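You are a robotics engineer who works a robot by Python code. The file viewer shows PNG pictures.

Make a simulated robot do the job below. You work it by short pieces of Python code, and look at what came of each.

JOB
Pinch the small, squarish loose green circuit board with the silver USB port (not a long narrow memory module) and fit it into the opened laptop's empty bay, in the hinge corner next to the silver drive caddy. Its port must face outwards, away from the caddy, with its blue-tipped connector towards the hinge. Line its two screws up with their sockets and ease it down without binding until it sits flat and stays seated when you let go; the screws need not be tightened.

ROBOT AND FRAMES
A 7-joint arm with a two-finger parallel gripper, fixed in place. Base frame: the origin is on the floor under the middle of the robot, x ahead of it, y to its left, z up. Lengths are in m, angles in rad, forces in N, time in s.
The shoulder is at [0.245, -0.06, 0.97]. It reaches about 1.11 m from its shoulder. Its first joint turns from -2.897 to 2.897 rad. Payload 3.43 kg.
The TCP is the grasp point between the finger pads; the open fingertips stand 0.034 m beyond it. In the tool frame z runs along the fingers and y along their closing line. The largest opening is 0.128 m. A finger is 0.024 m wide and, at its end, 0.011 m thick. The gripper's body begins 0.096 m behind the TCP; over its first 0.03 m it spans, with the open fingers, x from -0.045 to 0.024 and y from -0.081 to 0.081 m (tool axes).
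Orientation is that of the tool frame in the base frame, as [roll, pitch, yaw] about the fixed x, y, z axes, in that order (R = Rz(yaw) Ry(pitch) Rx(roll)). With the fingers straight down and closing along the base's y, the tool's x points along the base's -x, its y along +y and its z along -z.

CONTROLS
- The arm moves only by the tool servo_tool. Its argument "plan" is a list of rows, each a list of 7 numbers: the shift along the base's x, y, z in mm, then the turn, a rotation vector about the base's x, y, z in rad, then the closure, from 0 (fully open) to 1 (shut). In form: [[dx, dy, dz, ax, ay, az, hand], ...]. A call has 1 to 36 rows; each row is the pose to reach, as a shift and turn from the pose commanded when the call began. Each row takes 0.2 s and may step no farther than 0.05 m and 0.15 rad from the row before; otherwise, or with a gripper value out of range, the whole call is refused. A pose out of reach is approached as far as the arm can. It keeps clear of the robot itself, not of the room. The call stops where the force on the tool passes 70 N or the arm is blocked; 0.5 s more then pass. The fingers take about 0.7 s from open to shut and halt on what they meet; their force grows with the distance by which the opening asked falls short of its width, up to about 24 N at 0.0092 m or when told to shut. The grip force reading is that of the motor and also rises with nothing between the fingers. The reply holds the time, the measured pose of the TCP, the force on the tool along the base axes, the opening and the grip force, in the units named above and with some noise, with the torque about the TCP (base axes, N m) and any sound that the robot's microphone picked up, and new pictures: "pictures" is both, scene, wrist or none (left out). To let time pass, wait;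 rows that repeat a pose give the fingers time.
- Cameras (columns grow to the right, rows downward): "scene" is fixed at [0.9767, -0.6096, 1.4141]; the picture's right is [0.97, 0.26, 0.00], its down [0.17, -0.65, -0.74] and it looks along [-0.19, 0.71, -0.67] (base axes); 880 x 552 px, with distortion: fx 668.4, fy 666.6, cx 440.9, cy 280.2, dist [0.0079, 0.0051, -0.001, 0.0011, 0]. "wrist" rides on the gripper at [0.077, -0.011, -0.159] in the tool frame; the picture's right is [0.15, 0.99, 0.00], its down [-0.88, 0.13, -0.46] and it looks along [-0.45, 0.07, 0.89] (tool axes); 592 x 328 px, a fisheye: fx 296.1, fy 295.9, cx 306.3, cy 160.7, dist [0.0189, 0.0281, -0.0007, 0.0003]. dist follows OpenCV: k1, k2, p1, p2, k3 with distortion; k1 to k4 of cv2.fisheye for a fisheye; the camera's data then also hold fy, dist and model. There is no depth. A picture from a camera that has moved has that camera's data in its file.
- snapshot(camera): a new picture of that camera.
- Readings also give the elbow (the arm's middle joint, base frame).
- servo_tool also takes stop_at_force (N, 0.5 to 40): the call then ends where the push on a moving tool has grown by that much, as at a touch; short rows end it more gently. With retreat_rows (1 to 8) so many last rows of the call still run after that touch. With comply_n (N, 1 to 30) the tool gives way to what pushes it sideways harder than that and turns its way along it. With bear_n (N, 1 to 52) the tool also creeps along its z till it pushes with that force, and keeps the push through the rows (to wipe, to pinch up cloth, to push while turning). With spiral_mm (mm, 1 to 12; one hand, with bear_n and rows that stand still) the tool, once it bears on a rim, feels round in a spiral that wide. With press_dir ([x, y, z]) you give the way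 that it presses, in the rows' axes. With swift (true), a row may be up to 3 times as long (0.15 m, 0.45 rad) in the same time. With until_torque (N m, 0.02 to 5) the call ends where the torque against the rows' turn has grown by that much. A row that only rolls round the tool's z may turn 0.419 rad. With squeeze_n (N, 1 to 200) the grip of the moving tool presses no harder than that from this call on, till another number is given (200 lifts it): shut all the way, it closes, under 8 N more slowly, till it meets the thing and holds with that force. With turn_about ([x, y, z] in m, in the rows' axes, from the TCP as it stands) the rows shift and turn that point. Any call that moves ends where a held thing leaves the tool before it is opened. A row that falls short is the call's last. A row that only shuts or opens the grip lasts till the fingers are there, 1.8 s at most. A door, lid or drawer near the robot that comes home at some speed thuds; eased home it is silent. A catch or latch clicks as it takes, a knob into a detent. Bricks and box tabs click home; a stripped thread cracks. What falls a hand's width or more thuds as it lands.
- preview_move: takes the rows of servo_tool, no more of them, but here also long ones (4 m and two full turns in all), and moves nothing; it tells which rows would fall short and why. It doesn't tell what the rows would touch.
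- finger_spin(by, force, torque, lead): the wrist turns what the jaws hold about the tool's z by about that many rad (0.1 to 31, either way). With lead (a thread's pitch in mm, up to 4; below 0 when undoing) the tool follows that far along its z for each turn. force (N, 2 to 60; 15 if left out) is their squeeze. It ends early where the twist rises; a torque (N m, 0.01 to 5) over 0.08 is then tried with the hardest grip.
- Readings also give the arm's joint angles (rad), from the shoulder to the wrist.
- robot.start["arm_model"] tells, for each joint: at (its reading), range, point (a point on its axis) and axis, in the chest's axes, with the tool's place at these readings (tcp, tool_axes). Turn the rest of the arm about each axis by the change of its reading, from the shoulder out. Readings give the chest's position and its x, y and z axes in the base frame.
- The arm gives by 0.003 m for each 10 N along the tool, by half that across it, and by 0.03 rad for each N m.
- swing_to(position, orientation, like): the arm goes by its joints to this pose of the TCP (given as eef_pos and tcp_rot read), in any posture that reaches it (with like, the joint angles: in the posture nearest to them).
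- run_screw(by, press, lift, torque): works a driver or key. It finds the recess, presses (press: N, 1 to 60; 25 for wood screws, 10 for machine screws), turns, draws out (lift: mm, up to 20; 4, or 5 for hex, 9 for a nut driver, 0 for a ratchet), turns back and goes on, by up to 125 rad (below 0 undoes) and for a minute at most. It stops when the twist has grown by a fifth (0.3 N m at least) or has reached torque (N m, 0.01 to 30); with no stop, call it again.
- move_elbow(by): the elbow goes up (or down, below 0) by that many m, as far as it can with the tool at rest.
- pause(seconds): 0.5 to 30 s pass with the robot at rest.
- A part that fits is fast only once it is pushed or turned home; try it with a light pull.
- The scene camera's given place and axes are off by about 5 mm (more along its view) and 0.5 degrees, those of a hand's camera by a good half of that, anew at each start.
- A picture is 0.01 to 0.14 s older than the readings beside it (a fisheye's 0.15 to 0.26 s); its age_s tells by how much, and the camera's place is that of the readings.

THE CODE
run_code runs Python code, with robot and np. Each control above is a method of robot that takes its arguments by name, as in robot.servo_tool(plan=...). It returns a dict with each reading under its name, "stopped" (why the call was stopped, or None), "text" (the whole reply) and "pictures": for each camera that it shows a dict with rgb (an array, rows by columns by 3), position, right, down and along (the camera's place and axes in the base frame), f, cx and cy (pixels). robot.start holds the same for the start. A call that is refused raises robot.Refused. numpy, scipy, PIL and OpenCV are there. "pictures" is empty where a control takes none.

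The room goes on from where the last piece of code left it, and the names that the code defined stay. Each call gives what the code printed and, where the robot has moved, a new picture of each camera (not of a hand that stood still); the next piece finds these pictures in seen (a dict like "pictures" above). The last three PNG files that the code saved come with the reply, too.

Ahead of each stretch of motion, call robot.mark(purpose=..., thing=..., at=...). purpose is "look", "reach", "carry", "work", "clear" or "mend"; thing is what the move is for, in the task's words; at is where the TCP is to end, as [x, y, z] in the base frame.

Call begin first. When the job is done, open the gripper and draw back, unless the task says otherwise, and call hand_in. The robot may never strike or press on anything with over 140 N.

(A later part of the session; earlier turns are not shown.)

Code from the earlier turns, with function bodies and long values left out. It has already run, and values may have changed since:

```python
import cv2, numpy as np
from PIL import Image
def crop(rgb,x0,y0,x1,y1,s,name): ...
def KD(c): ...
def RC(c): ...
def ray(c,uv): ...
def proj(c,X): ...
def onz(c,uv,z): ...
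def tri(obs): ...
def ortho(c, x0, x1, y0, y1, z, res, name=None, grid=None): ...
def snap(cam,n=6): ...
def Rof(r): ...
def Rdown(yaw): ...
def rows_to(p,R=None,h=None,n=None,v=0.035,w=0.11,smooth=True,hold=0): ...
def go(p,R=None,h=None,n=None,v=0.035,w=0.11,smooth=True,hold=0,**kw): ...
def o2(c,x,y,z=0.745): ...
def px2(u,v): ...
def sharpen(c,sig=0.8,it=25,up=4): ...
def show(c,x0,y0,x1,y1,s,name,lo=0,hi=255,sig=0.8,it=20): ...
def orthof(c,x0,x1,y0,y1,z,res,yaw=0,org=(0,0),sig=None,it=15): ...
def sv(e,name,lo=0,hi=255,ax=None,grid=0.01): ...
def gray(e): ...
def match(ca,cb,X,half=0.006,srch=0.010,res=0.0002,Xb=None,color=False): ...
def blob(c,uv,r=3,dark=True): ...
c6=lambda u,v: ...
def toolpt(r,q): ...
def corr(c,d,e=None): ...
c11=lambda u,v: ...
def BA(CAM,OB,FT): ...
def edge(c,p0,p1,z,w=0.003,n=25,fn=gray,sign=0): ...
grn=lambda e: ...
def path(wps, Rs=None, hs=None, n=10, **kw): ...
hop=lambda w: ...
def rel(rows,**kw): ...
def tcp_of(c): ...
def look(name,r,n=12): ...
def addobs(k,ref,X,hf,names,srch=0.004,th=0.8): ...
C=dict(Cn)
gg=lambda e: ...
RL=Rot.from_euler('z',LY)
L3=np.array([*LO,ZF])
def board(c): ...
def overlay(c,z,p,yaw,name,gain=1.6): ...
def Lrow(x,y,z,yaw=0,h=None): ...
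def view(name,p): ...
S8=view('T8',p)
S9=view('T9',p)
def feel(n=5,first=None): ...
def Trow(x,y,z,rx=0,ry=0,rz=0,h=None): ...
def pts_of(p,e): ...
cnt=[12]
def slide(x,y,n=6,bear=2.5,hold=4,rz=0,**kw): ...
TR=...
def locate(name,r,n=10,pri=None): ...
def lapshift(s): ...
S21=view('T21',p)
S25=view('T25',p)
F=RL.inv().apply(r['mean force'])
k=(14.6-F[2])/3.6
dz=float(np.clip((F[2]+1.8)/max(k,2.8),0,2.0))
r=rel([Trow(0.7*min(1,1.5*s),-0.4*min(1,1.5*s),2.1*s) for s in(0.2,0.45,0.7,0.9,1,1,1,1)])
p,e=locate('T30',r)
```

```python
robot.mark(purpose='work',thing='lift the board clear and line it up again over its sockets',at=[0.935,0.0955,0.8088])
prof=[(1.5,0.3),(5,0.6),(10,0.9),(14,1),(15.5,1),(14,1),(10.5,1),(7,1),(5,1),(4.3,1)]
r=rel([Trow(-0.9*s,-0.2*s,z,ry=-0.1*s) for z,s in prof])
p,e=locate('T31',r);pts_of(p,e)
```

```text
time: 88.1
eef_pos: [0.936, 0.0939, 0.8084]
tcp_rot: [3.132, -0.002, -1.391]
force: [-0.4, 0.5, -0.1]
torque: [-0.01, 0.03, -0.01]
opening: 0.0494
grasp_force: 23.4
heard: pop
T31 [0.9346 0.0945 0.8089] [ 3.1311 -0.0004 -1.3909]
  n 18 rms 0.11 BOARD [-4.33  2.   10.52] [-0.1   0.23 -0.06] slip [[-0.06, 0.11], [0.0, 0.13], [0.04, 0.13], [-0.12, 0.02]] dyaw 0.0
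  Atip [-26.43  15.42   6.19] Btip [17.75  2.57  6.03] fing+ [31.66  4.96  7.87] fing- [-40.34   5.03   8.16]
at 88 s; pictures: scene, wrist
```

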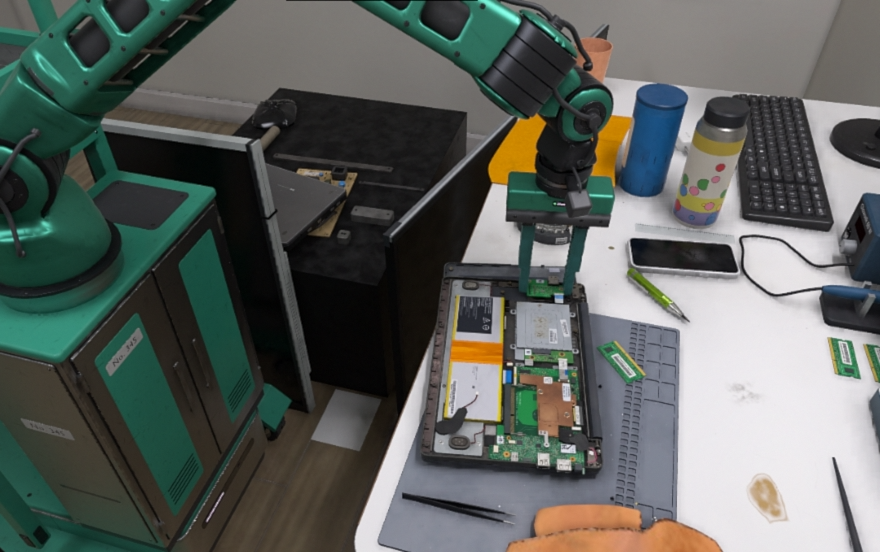

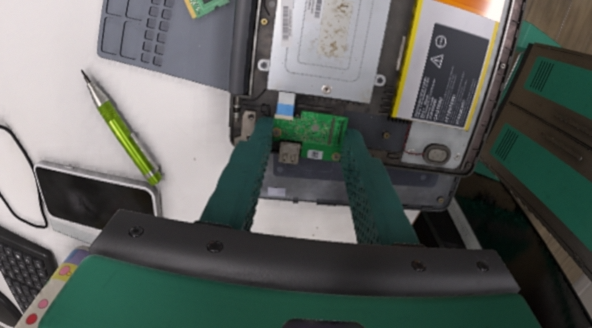

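```python
robot.mark(purpose='mend',thing='seat the board in the bay again',at=[0.9357,0.0953,0.8035])
r=rel([Trow(0.3*min(1,z/2.5),1.4*min(1,z/2.5),-z) for z in np.arange(0.5,7.1,0.5)],stop_at_force=4.0)
p,e=locate('T32',r);pts_of(p,e);cnt[0]=32;print(lapshift(snap('scene',4)))
```

```text
time: 91.5
eef_pos: [0.9341, 0.0965, 0.8041]
tcp_rot: [3.138, 0.0, -1.389]
force: [2.8, -2.1, 0.1]
torque: [-0.03, -0.06, 0.02]
opening: 0.0494
grasp_force: 23.3
heard: snap
stopped in row 14: the force on the tool changed by as much as was asked; the commanded pose now lies on the row's line, as far along as the tool got
T32 [0.9331 0.0958 0.8052] [ 3.1361 -0.0004 -1.3888]
  n 18 rms 0.11 BOARD [-3.8   3.05  4.82] [-0.1  -0.12 -0.05] slip [[-0.09, 0.12], [0.0, 0.1], [0.06, 0.16], [-0.11, 0.02]] dyaw -0.11
  Atip [-25.88  16.47   0.35] Btip [18.31  3.63  0.47] fing+ [32.2   6.02  2.39] fing- [-39.8    6.08   2.24]
[[-0.65, 0.31], [-1.06, 0.33], [-0.8, 0.86], [0.33, 0.76], [0.37, 0.26]]
at 92 s; pictures: scene, wrist
```

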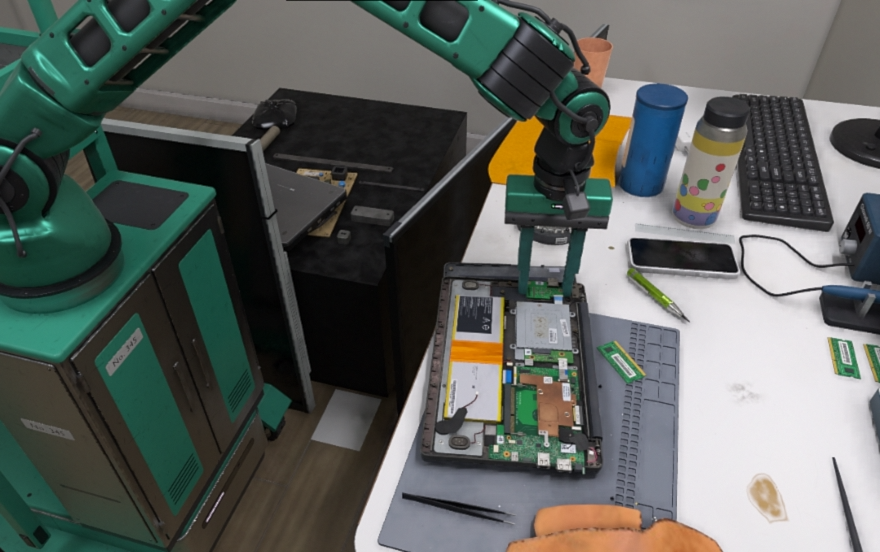

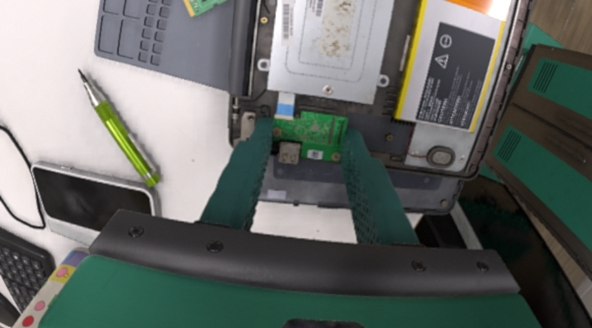

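```python
robot.mark(purpose='work',thing='press the board home in the bay',at=[0.9345,0.0962,0.8038])
r=rel([Trow(0.6*s,-0.6*s,0) for s in(0.5,1,1,1,1,1,1)],bear_n=12.0)
F=RL.inv().apply(r['mean force']);print('F_L',F)
dz=float(np.clip((F[2]-3.0)/2.2,0,4.5))
r=rel([Trow(0.4*s,-0.1*s,dz*s) for s in(0.25,0.55,0.85,1,1,1)])
print('F_L',RL.inv().apply(r['mean force']))
p,e=locate('T33',r);pts_of(p,e);print(lapshift(snap('scene',4)))
```

```text
time: 93.1
eef_pos: [0.9343, 0.0965, 0.804]
tcp_rot: [3.138, 0.0, -1.389]
force: [-1.6, -0.7, 11.5]
mean force: [-2.7, -0.63, 12.3]
torque: [-0.04, 0.05, -0.01]
opening: 0.0494
grasp_force: 24.2
F_L [-2.7689 -0.1419 12.3   ]
time: 94.4
eef_pos: [0.9345, 0.0966, 0.8041]
tcp_rot: [3.138, -0.003, -1.39]
force: [-0.1, -3.3, 3.3]
mean force: [-1.06, -2.85, 4.22]
torque: [-0.01, -0.02, 0.05]
opening: 0.0494
grasp_force: 22.8
F_L [-1.5479 -2.6172  4.22  ]
T33 [0.9334 0.096  0.8051] [ 3.135   0.0007 -1.3897]
  n 18 rms 0.16 BOARD [-3.78  3.06  4.76] [ 0.01 -0.08 -0.04] slip [[-0.11, 0.11], [-0.04, 0.13], [0.05, 0.15], [-0.12, 0.01]] dyaw -0.05
  Atip [-25.86  16.48   0.33] Btip [18.33  3.64  0.39] fing+ [32.23  6.03  2.31] fing- [-39.77   6.09   2.21]
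[[-0.27, 0.79], [-0.81, 0.51], [-0.51, 0.9], [0.36, 0.88], [0.37, 0.46]]
at 94 s; pictures: scene, wrist
```

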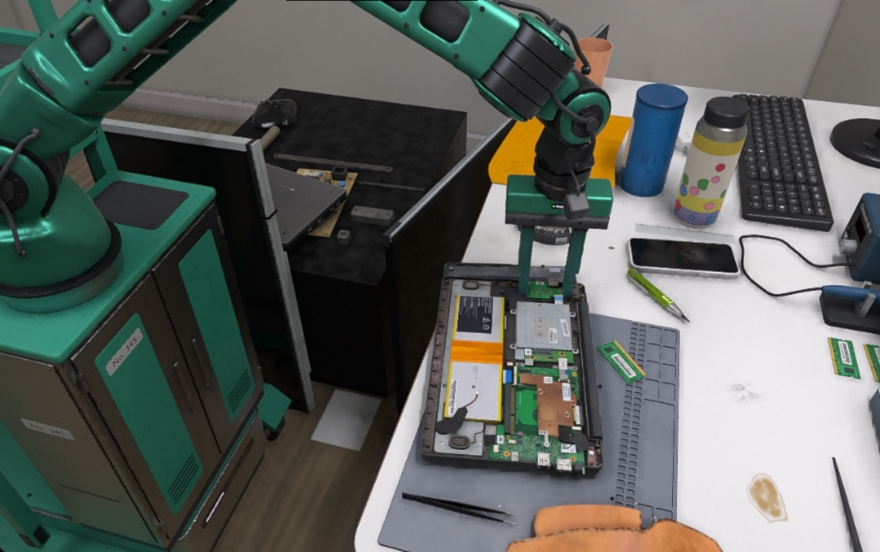

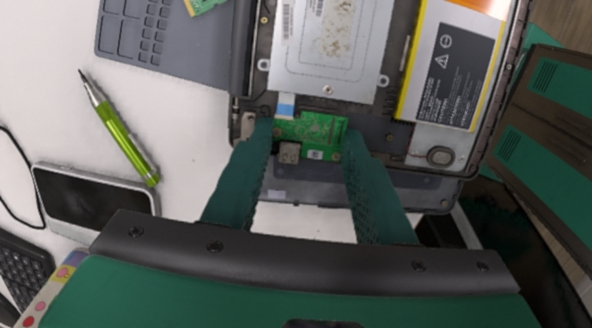

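```python
robot.mark(purpose='clear',thing='small green circuit board seated in the bay',at=[0.9336,0.096,0.804])
ho=hop(0.0535)
r=rel([Trow(-0.3,-0.7,0.9),Trow(-0.3,-0.7,0.9,h=ho),Trow(-0.6,-0.7,0.9,h=ho),Trow(-1.1,-0.7,1.0,h=ho),Trow(-1.3,-0.7,1.1,h=ho),Trow(-1.3,-0.7,1.1,h=ho),Trow(-1.3,-0.7,1.1,h=ho)])
print('F_L',RL.inv().apply(r['mean force']))
p,e=locate('T34',r);pts_of(p,e)
def seat_check(name):
    out=[]
    for q in((-7,13),(-18,-10),(-3,-6),(17,-1),(18,-17),(-21,12)):
        X=L3+RL.apply([(q[0]-3.78)/1000,(q[1]+3.06)/1000,0.0048]);Y,s=match(C['T33'],C[name],X,0.004,0.004)
        out.append((None if Y is None else np.round(RL.inv().apply(Y-X)[:2]*1000,2).tolist(),round(float(s),2)))
    print(out)
seat_check('T34');S34=view('T34',[0,0,4.8])
```

```text
time: 95.9
eef_pos: [0.9339, 0.0961, 0.8037]
tcp_rot: [3.136, -0.001, -1.39]
force: [0.2, -0.4, 0.1]
mean force: [-0.42, 0.19, -0.13]
torque: [-0.02, 0.01, -0.01]
opening: 0.0538
grasp_force: 0.0
F_L [-0.3797  0.2614 -0.13  ]
T34 [0.9332 0.0947 0.8027] [ 3.1365  0.0013 -1.3908]
  n 16 rms 0.11 BOARD [-6.96  2.36  4.27] [-0.08 -0.06  0.48] slip [[1.3, 0.98], [1.14, 0.6], [1.47, 0.78], [0.84, 0.74]] dyaw 0.53
  Atip [-29.17  15.57  -0.17] Btip [15.14  3.14 -0.11] fing+ [29.01  5.66  1.8 ] fing- [-42.98   5.06   1.73]
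[([-1.82, -0.23], 0.95), ([-1.87, -0.63], 0.93), ([-2.51, -0.15], 0.8), ([-1.81, -0.17], 0.96), ([-1.86, -0.23], 0.96), ([-2.03, -0.34], 0.88)]
at 96 s; pictures: scene, wrist, a.png, b.png
```

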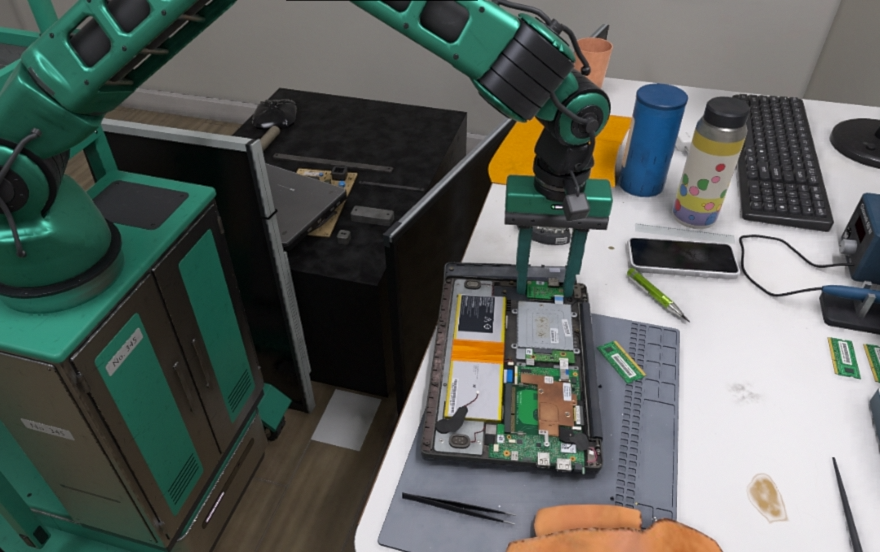

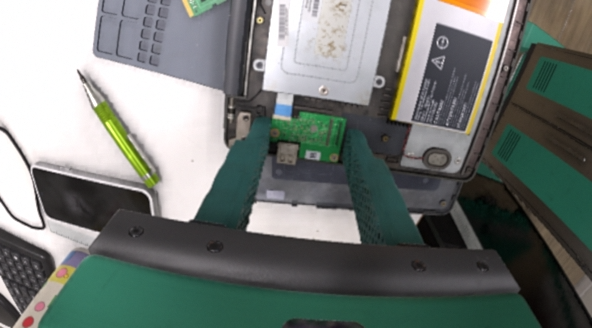

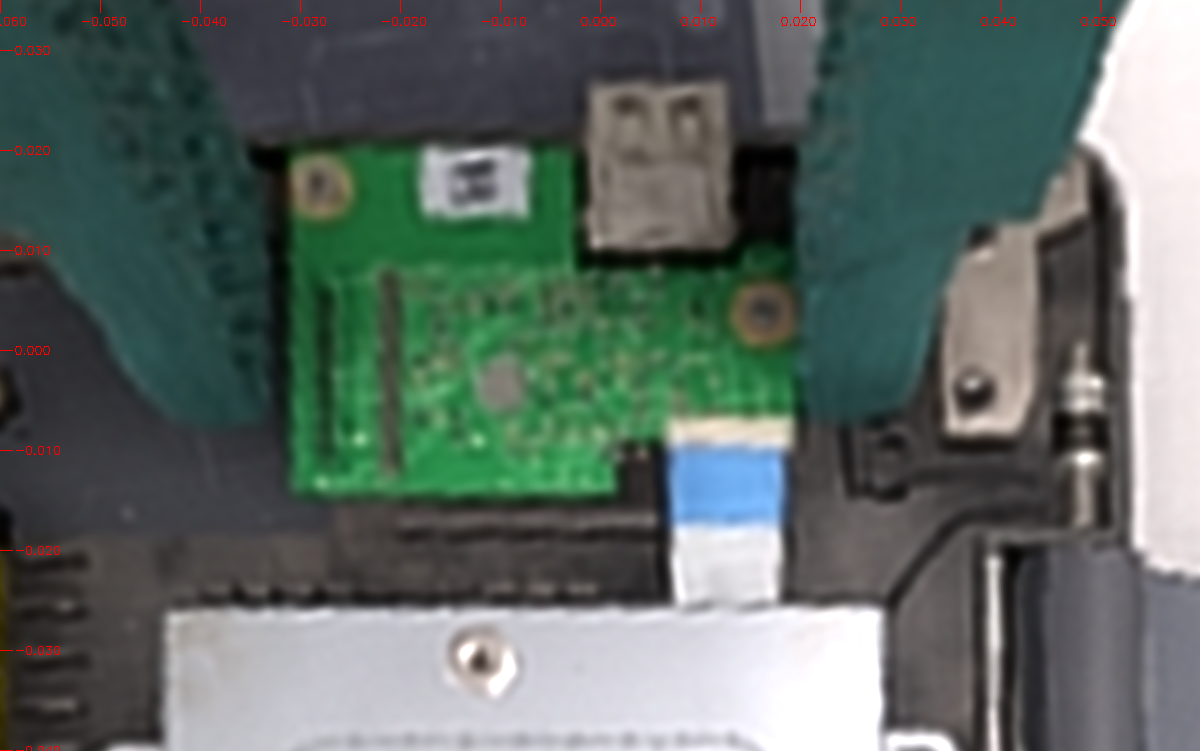

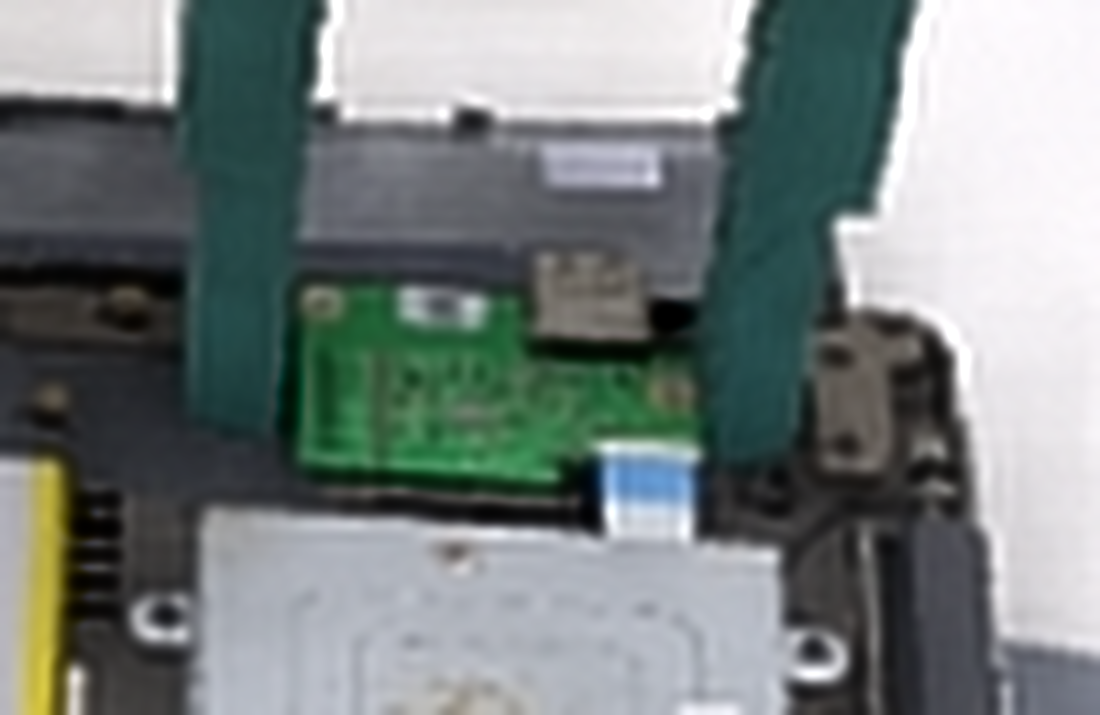

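```python
def relmove(a,b,items,srch=0.005):
    for k,(X,hf) in items.items():
        Y,s=match(C[a],C[b],X,hf,srch)
        print(k,np.round(RL.inv().apply(X-L3)*1000,0),None if Y is None else np.round(RL.inv().apply(Y-X)[:2]*1000,2),round(float(s),2))
c=C['T33'];items={}
for k,uv,z,hf in(('mat',(100,53),0.7512,.008),('mat2',(125,30),0.7512,.012),('phone',(140,190),0.76,.008),('pen',(150,180),0.755,.008),('covlab',(279,194),0.7563,.008),('covs',(446,198),0.7543,.005),('covcorner',(457,208),0.757,.006),('covdot',(415,187),0.755,.006),
  ('cadhole',(329,90),0.775,.005),('spk',(443,157),0.7705,.01),('bat',(450,50),0.775,.01),('hinge',(250,120),0.7727,.004),('pin',(236,108),0.7748,.004),('barrel',(238,92),0.774,.005),('corner',(473,172),0.772,.006),('post',(390,137),0.772,.004),('board',(315,155),0.7724,.005),('ribbon',(286,106),0.773,.005)):
    items[k]=(onz(c,np.array(uv,float),z),hf)
relmove('T33','T34',items)
print(lapshift(S34))
Image.fromarray(np.vstack([cv2.resize(C[n]['rgb'][0:230,180:560],None,fx=3,fy=3,interpolation=cv2.INTER_CUBIC) for n in('T33','T34')])).save('a.png')
```

```text
mat [171. -39. -16.] [-1.85  1.08] 1.0
mat2 [146. -57. -16.] [-1.74  0.92] 0.97
phone [139.  81.  -8.] [-3.21  0.66] 0.99
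pen [130.  72. -13.] [-3.03  0.52] 0.95
covlab [ 11.  66. -11.] [-2.71 -0.48] 0.99
covs [-141.   53.  -13.] [-2.41 -1.76] 0.95
covcorner [-156.   61.  -11.] [-2.56 -2.84] 0.99
covdot [-105.   44.  -13.] [-2.9  -1.47] 1.0
cadhole [-12. -32.   7.] [-0.08  0.01] 0.98
spk [-111.    6.    3.] [ 0.19 -0.01] 0.98
bat [-88. -74.   7.] [-0.06  0.05] 0.97
hinge [37. -3.  5.] [-0.03  0.06] 0.97
pin [ 47. -11.   7.] [ 0.11 -0.08] 0.96
barrel [ 47. -22.   6.] [0.1  0.04] 0.97
corner [-144.   14.    4.] [ 0.24 -0.06] 0.94
post [-62.  -4.   4.] [-0.08  0.03] 0.93
board [-11.  18.   5.] [-1.83 -0.13] 0.98
ribbon [ 14. -16.   5.] [-1.75 -0.18] 0.99
[[1.3, 1.81], [1.39, 1.49], [1.33, 1.48], [0.32, 1.28], [0.45, 1.8]]
at 96 s; pictures: a.png
```

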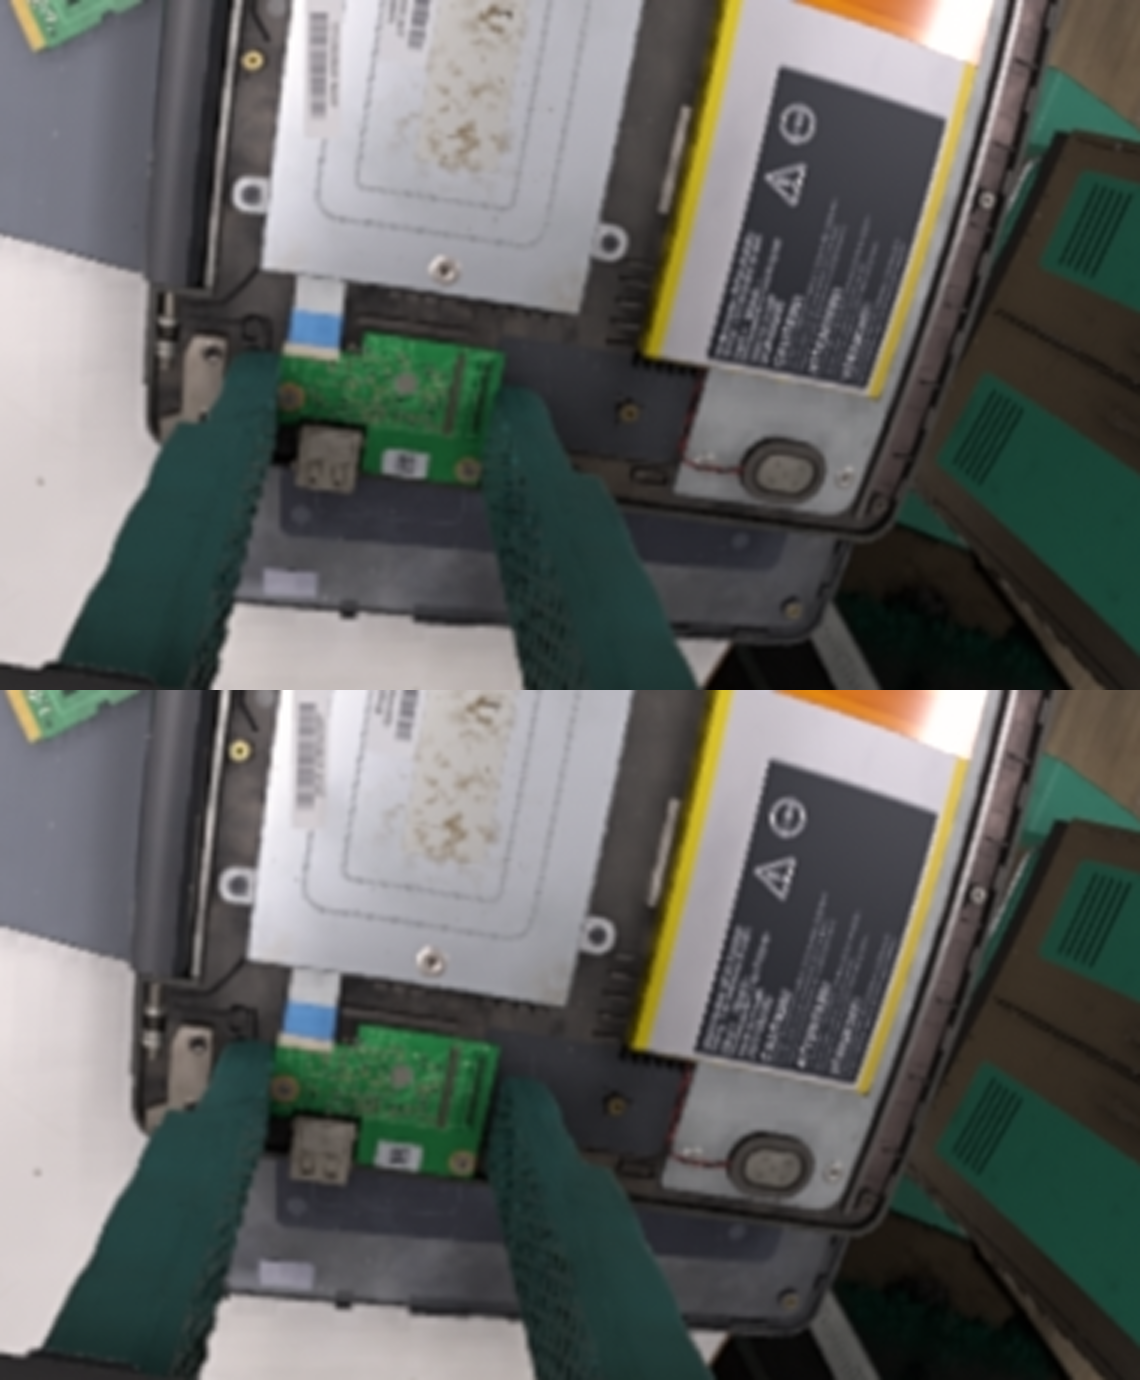

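```python
TR=[t for t in TR if t[0][2]>0.765]
robot.mark(purpose='clear',thing='small green circuit board in the bay',at=[0.9343,0.0961,0.8175])
r=rel([Trow(0.5,0,1.0),Trow(0.7,0,3.5),Trow(0.7,0,7.5),Trow(0.5,0,11.5),Trow(0,0,14)])
p,e=locate('T35',r)
seat_check('T35');S35=view('T35',[0,0,4.8]);print(lapshift(S35))
```

```text
time: 97.2
eef_pos: [0.9344, 0.0962, 0.817]
tcp_rot: [3.136, -0.001, -1.39]
force: [-0.4, 0.4, -0.4]
torque: [-0.02, 0.01, -0.01]
opening: 0.0538
grasp_force: 0.0
T35 [0.933  0.0962 0.8177] [ 3.1344  0.0024 -1.3898]
  n 16 rms 0.13 BOARD [-6.21  1.92 16.04] [ 0.03 -0.08  0.43] slip [None, [2.25, -2.59], [0.38, -3.29], [-0.09, -2.61]] dyaw 0.43
[([-1.81, -0.31], 0.97), ([-1.85, -0.43], 0.95), ([-2.02, -0.41], 0.89), ([-1.73, -0.2], 0.92), ([-1.95, -0.1], 0.95), ([-2.03, -0.41], 0.88)]
[[1.3, 1.8], [1.51, 1.47], [1.33, 1.49], [0.32, 1.28], [0.45, 1.8]]
at 97 s; pictures: scene, wrist, a.png, b.png
```

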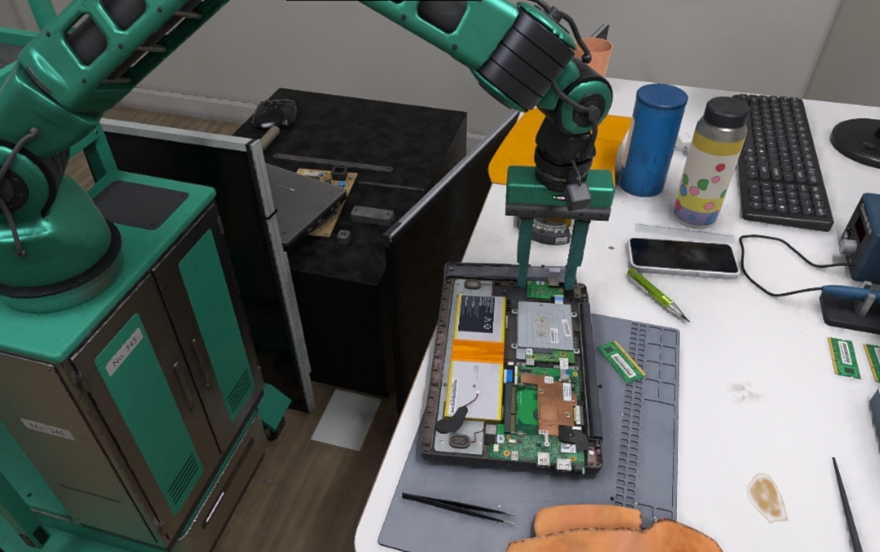

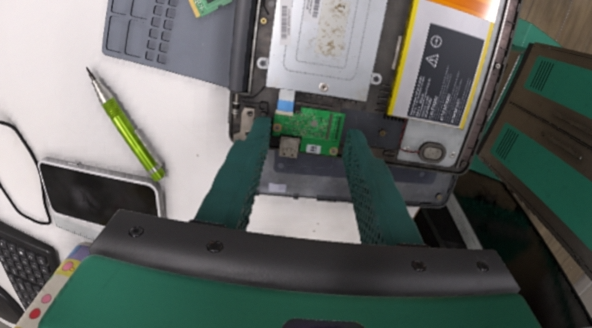

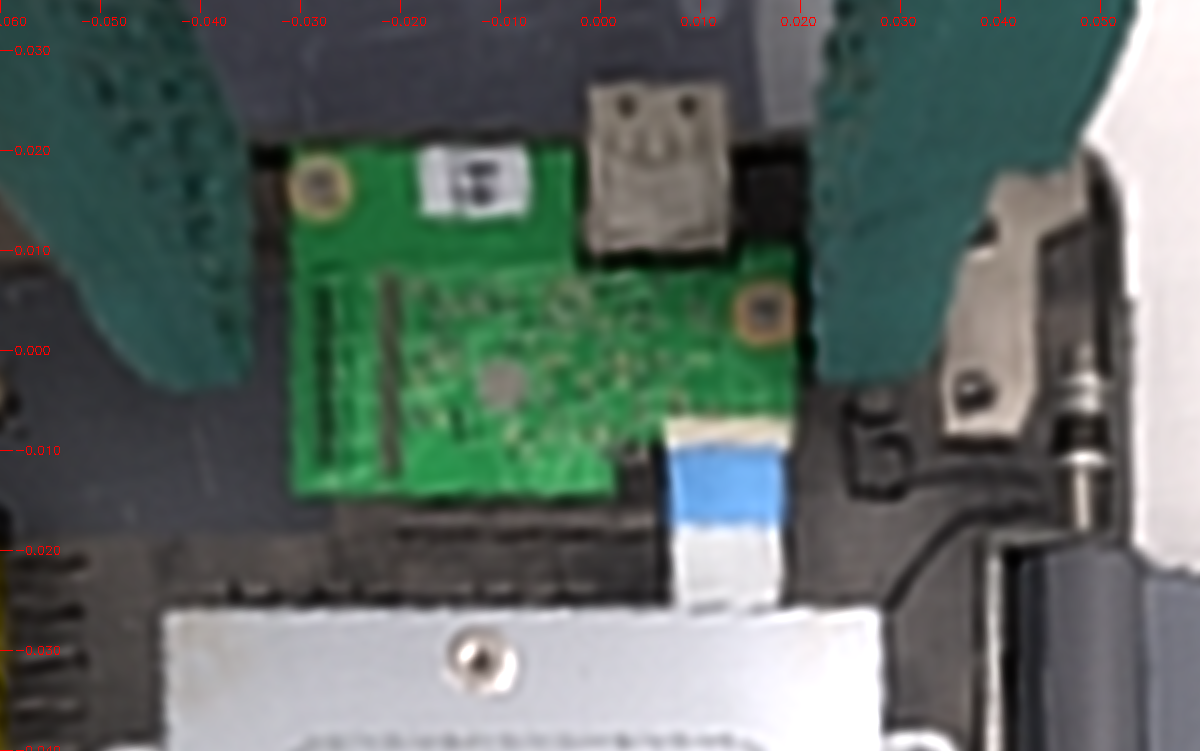

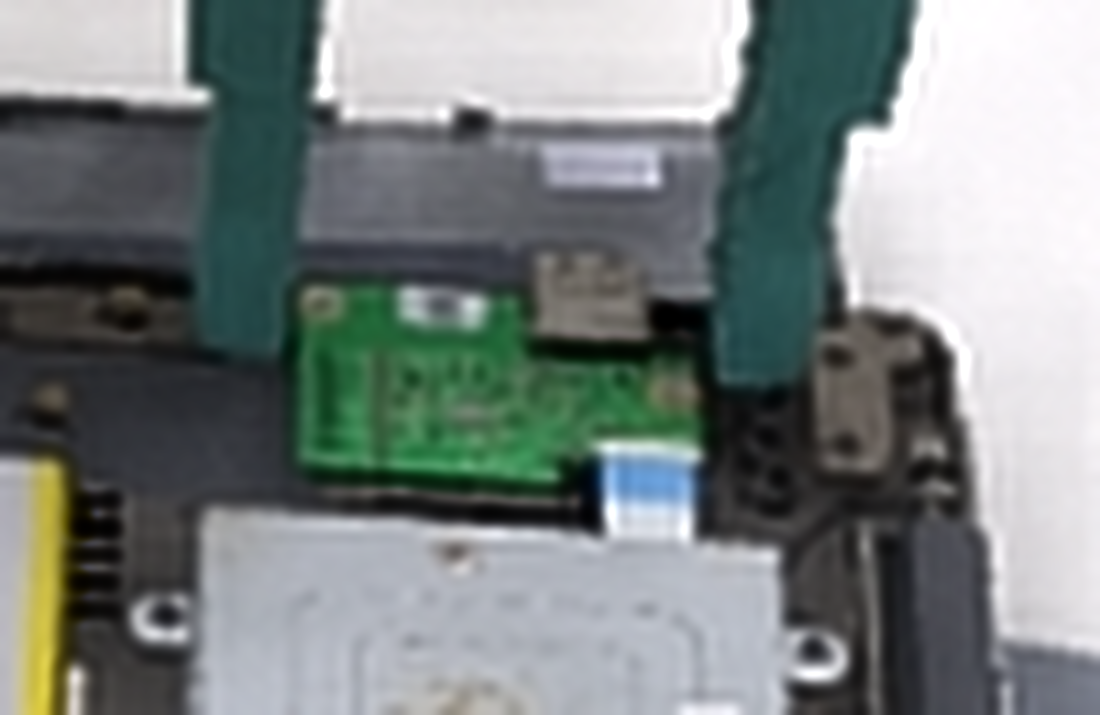

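```python
def scam(s):
    c={k:v for k,v in C['S'].items() if not isinstance(k,tuple)};c['rgbf']=s['rgbf'];return c
def Lp(x,y,z):return L3+RL.apply(np.array([x,y,z])/1000)
def sdiff(sa,pa,sb):
    a,b=scam(sa),scam(sb);o=[]
    for X,hf in [(Lp(pa[0]+q[0],pa[1]+q[1],pa[2]),h_) for q,h_ in(((-7,11),.005),((-10,-8),.009),((11,10),.006),((16,-15),.005))]+[(Lp(*q),h_) for q,h_ in(((-12,-36,7),.007),((-45,-28,7),.006),((-62,-18,7),.007),((-8,-65,7),.012),((33,-42,5),.006),((44,-8,6),.006))]:
        Y,s=match(a,b,X,hf,0.005);o.append(RL.inv().apply(Y-X)[:2]*1000 if Y is not None else [np.nan]*2)
    o=np.array(o);d=np.nanmedian(o[:4],0)-np.nanmedian(o[4:],0);return pa[0]+d[0],pa[1]+1.08*pa[2]+d[1]
for s,pa in((S25,(-3.91,3.25,5.68)),(S21,(-5.49,2.1,5.33)),(S9,(-2.62,1.61,8.23)),(S8,(-2.96,.73,8.4))):
    x,v=sdiff(s,pa,S35);print('x',round(x,2),'z',round((v-2.75-0.42*4.8)/0.66,2))
robot.mark(purpose='mend',thing='press the board home in the bay',at=[0.927,0.093,0.8075])
r=rel([Trow(-2,-0.5,0.5,h=0.75),Trow(-5,-1.3,0.5,h=0.9),Trow(-7.5,-2,0,h=1),Trow(-8.3,-2.2,-1,h=1),Trow(-8.3,-2.2,-2,h=1),Trow(-8.3,-2.2,-3,h=1)],squeeze_n=10)
p,e=locate('T36',r);S36=view('T36',[0,0,4.8])
```

```text
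x -5.41 z 4.54
x -5.59 z 4.67
x -5.68 z 4.84
x -5.58 z 4.72
time: 98.9
eef_pos: [0.9266, 0.0895, 0.8139]
tcp_rot: [3.134, 0.002, -1.392]
force: [-0.4, -0.2, -0.2]
torque: [0.01, -0.01, -0.01]
opening: 0.0257
grasp_force: 0.0
T36 [0.9266 0.0906 0.815 ] [ 3.1352  0.0046 -1.3865]
  n 16 rms 0.15 BOARD [-15.28  -1.    15.59] [0.33 0.02 0.34] slip [[2.06, -1.16], None, [3.26, 2.99], None] dyaw 0.14
at 100 s; pictures: scene, wrist, a.png, b.png
```

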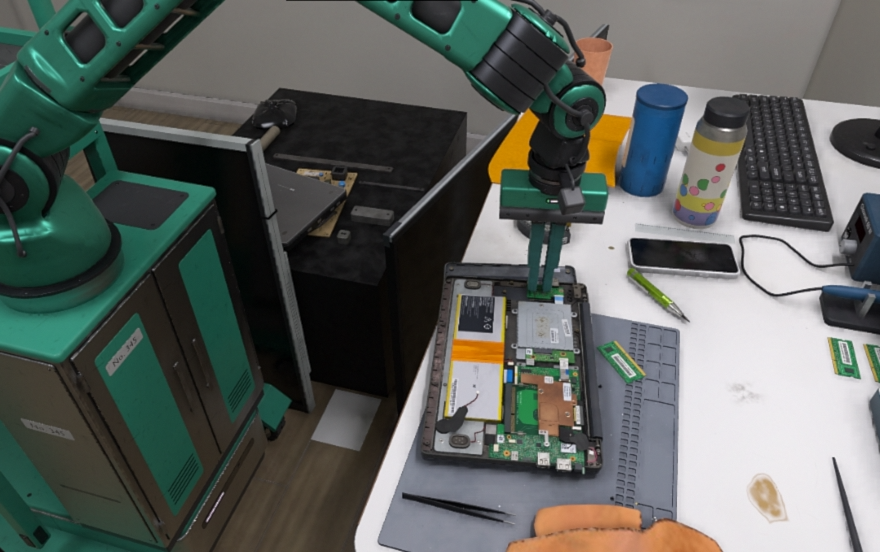

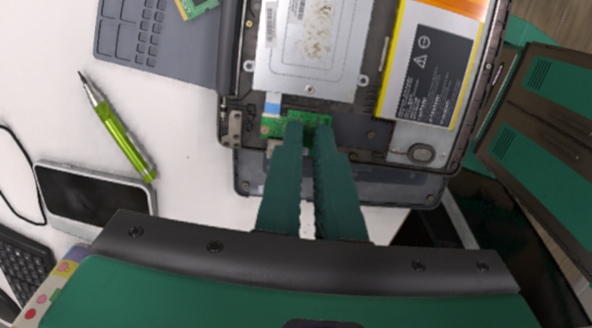

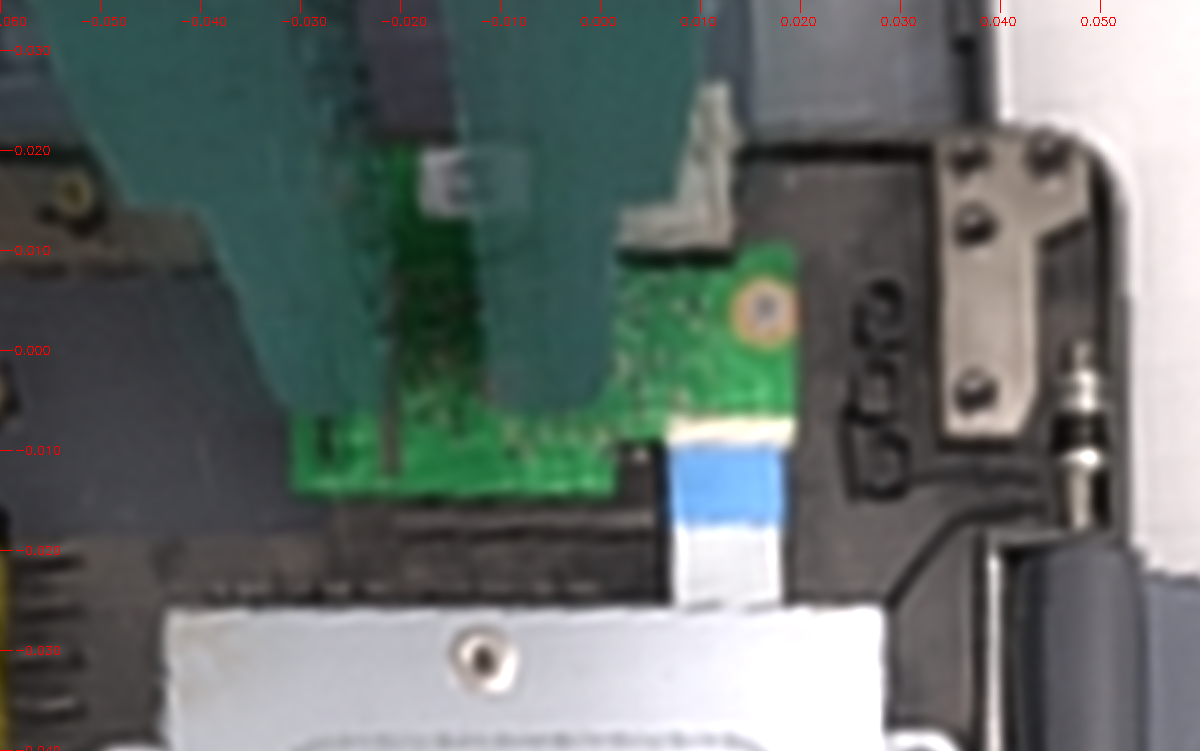

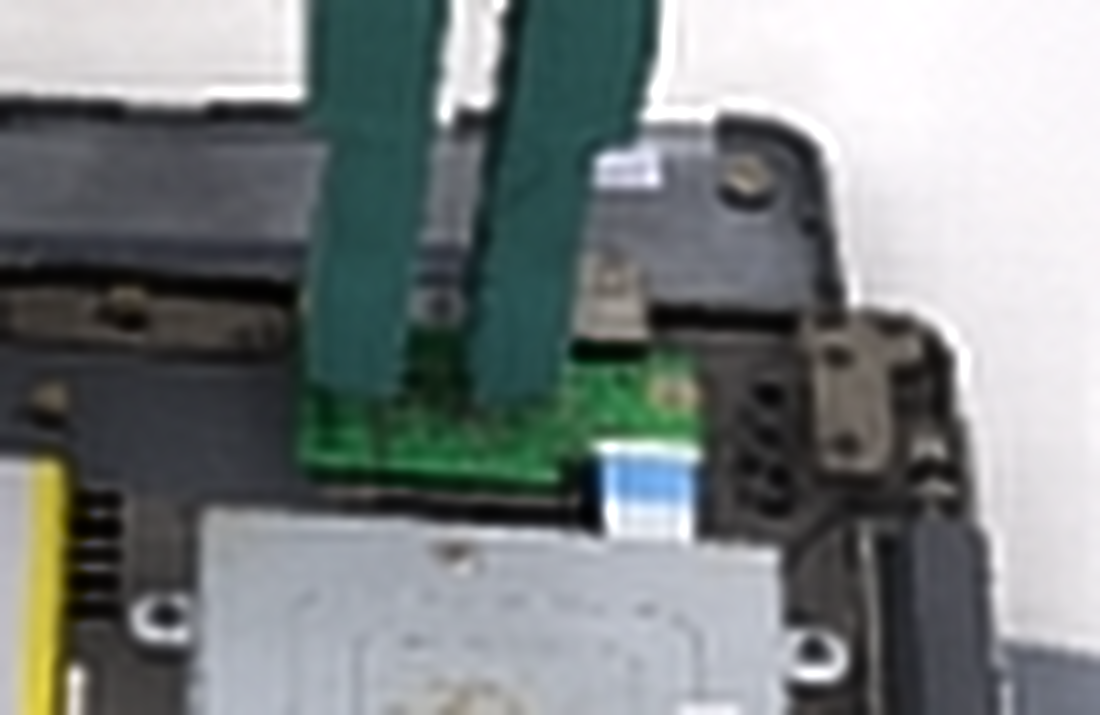

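```python
robot.mark(purpose='mend',thing='press the board home in the bay',at=[0.927,0.090,0.807])
zs=[0.5,1.2,2,2.8,3.6,4.4,5.2,5.9,6.5,7,7.5,8,8.5,9,9.5,10]
r=rel([Trow(0.5*min(1,z/3),0.5*min(1,z/3),-z,h=1) for z in zs],stop_at_force=3.0)
def seat_check(name,qs=((-18,-13),(0,-13.5),(20,0),(18,-17),(14,-6))):
    out=[]
    for q in qs:
        X=Lp(q[0]-3.78,q[1]+3.06,4.8);Y,s=match(C['T33'],C[name],X,0.004,0.004)
        out.append((None if Y is None else np.round(RL.inv().apply(Y-X)[:2]*1000,2).tolist(),round(float(s),2)))
    print('offset from seat',out)
p,e=locate('T37',r);seat_check('T37');S37=view('T37',[0,0,4.8])
```

```text
time: 103.1
eef_pos: [0.9276, 0.0917, 0.8065]
tcp_rot: [3.132, 0.002, -1.388]
force: [0.5, 0.2, 0.4]
torque: [0.03, -0.01, -0.03]
opening: 0.0
grasp_force: 18.7
stopped in row 14: the force on the tool changed by as much as was asked; the commanded pose now lies on the row's line, as far along as the tool got
T37 [0.9262 0.0918 0.8071] [ 3.1342  0.0015 -1.3865]
  n 16 rms 0.18 BOARD [-14.31   0.36   8.41] [ 0.15 -0.03  0.62] slip [None, [2.78, 2.12], [1.02, 0.67], None] dyaw 0.43
offset from seat [([-1.93, -0.37], 0.89), ([-1.73, -0.69], 0.76), ([0.3, 3.86], 0.75), ([-2.05, -0.29], 0.97), ([-2.23, -0.27], 0.84)]
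at 103 s; pictures: scene, wrist, a.png, b.png
```

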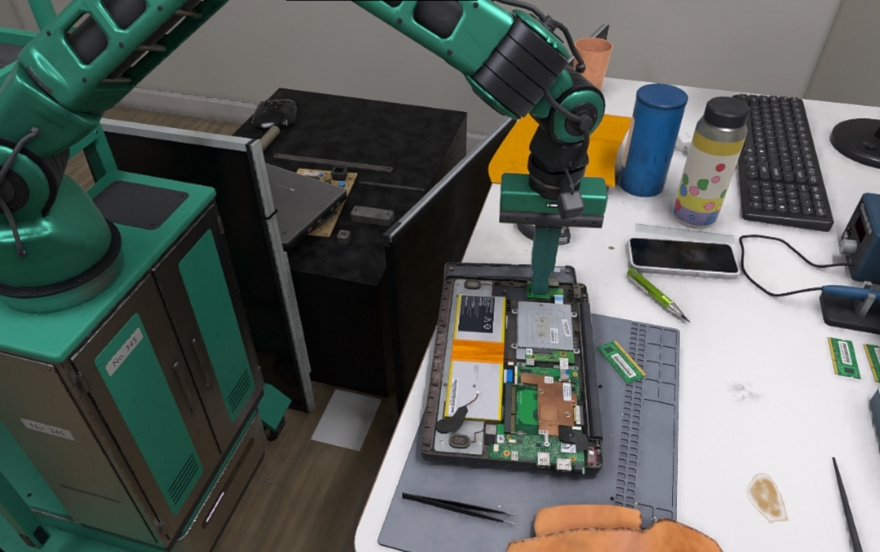

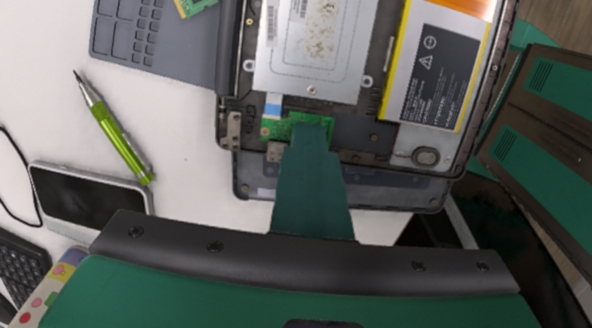

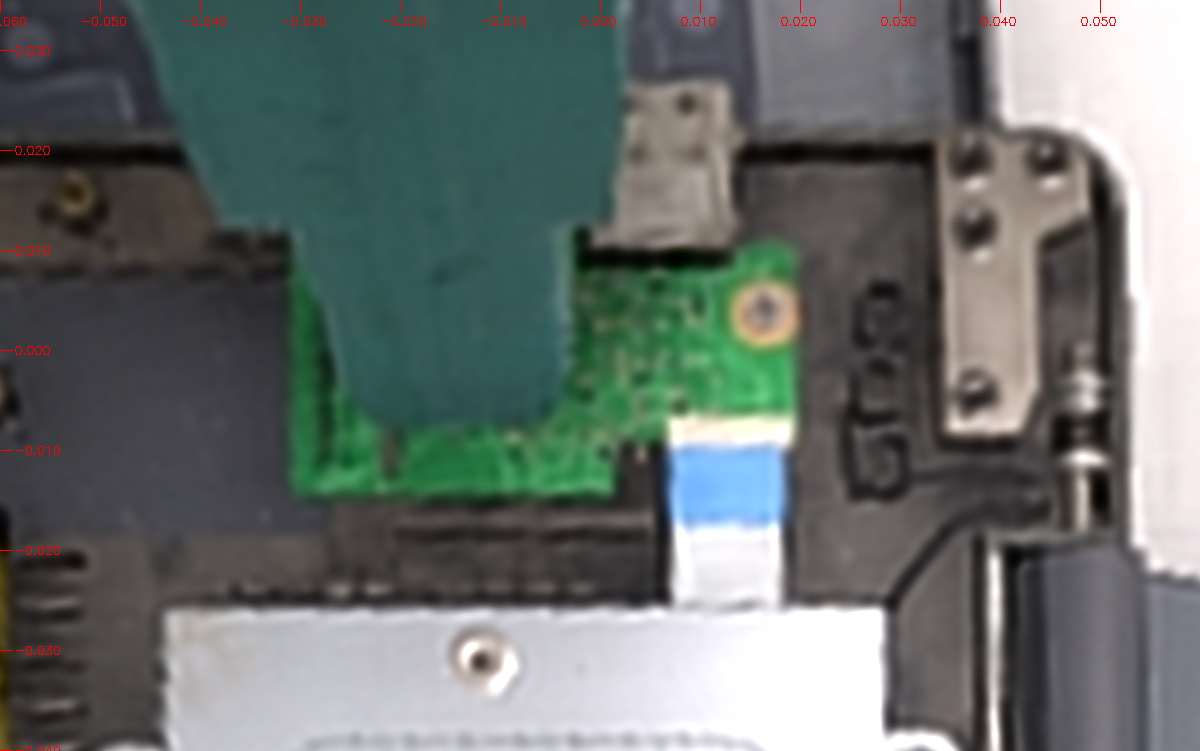

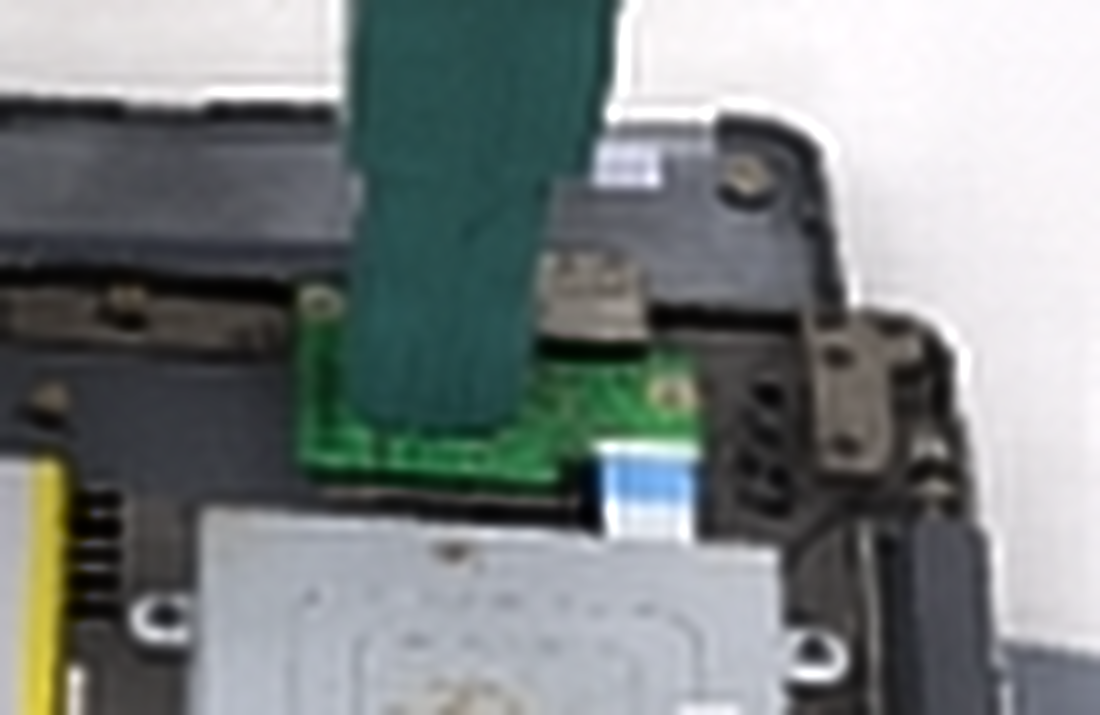

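```python
robot.mark(purpose='mend',thing='slide the board\'s screws back onto their sockets',at=[0.9295,0.0923,0.8065])
r,p,e=slide(2.0,0.3,n=6,bear=3.5,hold=4)
def off(name):
    out=[]
    for q,hf in(((22,0.6),.004),((18,-15),.005),((12,-5),.004),((14,13),.004),((-21,-14),.004)):
        X=Lp(q[0]-5.65,q[1]+2.76,4.8);Y,s=match(C['T37'],C[name],X,hf,0.004)
        out.append((None if Y is None else np.round(RL.inv().apply(Y-X)[:2]*1000+[-1.88,-0.3],2).tolist(),round(float(s),2)))
    print('offset from seat',out)
nm='T%d'%cnt[0];print(nm)
```

```text
time: 105.3
eef_pos: [0.9283, 0.0931, 0.8066]
tcp_rot: [3.134, 0.0, -1.39]
force: [-3.0, -1.9, 2.9]
mean force: [-2.51, -1.6, 3.68]
torque: [-0.06, 0.03, 0.01]
opening: 0.0
grasp_force: 18.8
  F_L [-2.75 -1.13  3.68] T_L [-0.054  0.04   0.01 ]
T33 [0.9289 0.0931 0.8072] [ 3.1365  0.0022 -1.3884]
  n 16 rms 0.2 BOARD [-13.01   0.52   8.16] [ 0.05 -0.06  0.58] slip [None, [1.57, 2.05], None, None] dyaw 0.5
  Atip [-35.24  13.7    3.74] Btip [9.08 1.35 3.78] fing+ [22.96  3.89  5.7 ] fing- [-49.04   3.16   5.62]
T33
at 105 s; pictures: scene, wrist
```

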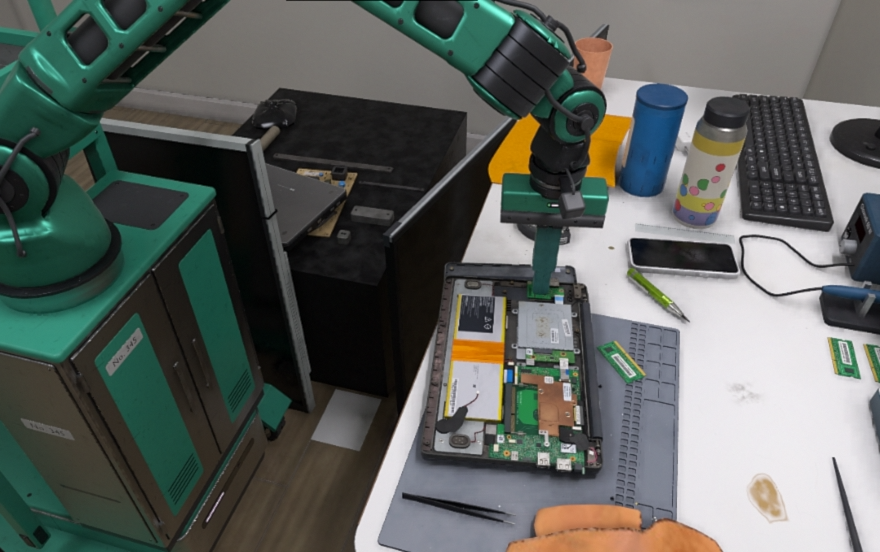

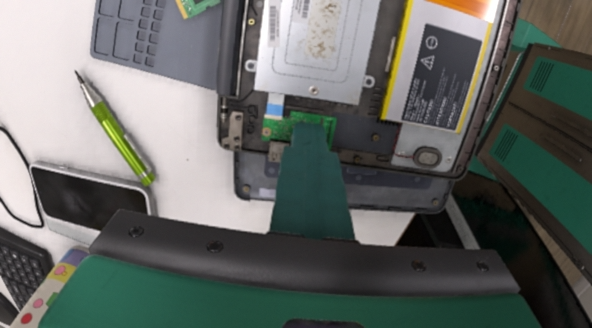

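```python
C['T38']=C['T33'];C['T33']=C['T32'];cnt[0]=38
off('T38');S38=view('T38',[0,0,4.8]);print(lapshift(S37));print(lapshift(S38))
```

```text
offset from seat [([-1.79, -0.3], 0.96), ([-1.77, -0.34], 0.99), ([-1.39, -0.37], 0.95), ([-1.86, -0.4], 0.93), ([-1.83, -0.24], 0.97)]
[[1.25, 1.74], [1.49, 1.4], [1.27, 1.48], [0.29, 1.26], [0.41, 1.77]]
[[1.74, 1.99], [1.74, 1.45], [1.57, 1.35], [0.3, 1.2], [0.47, 1.83]]
at 105 s; pictures: a.png, b.png
```

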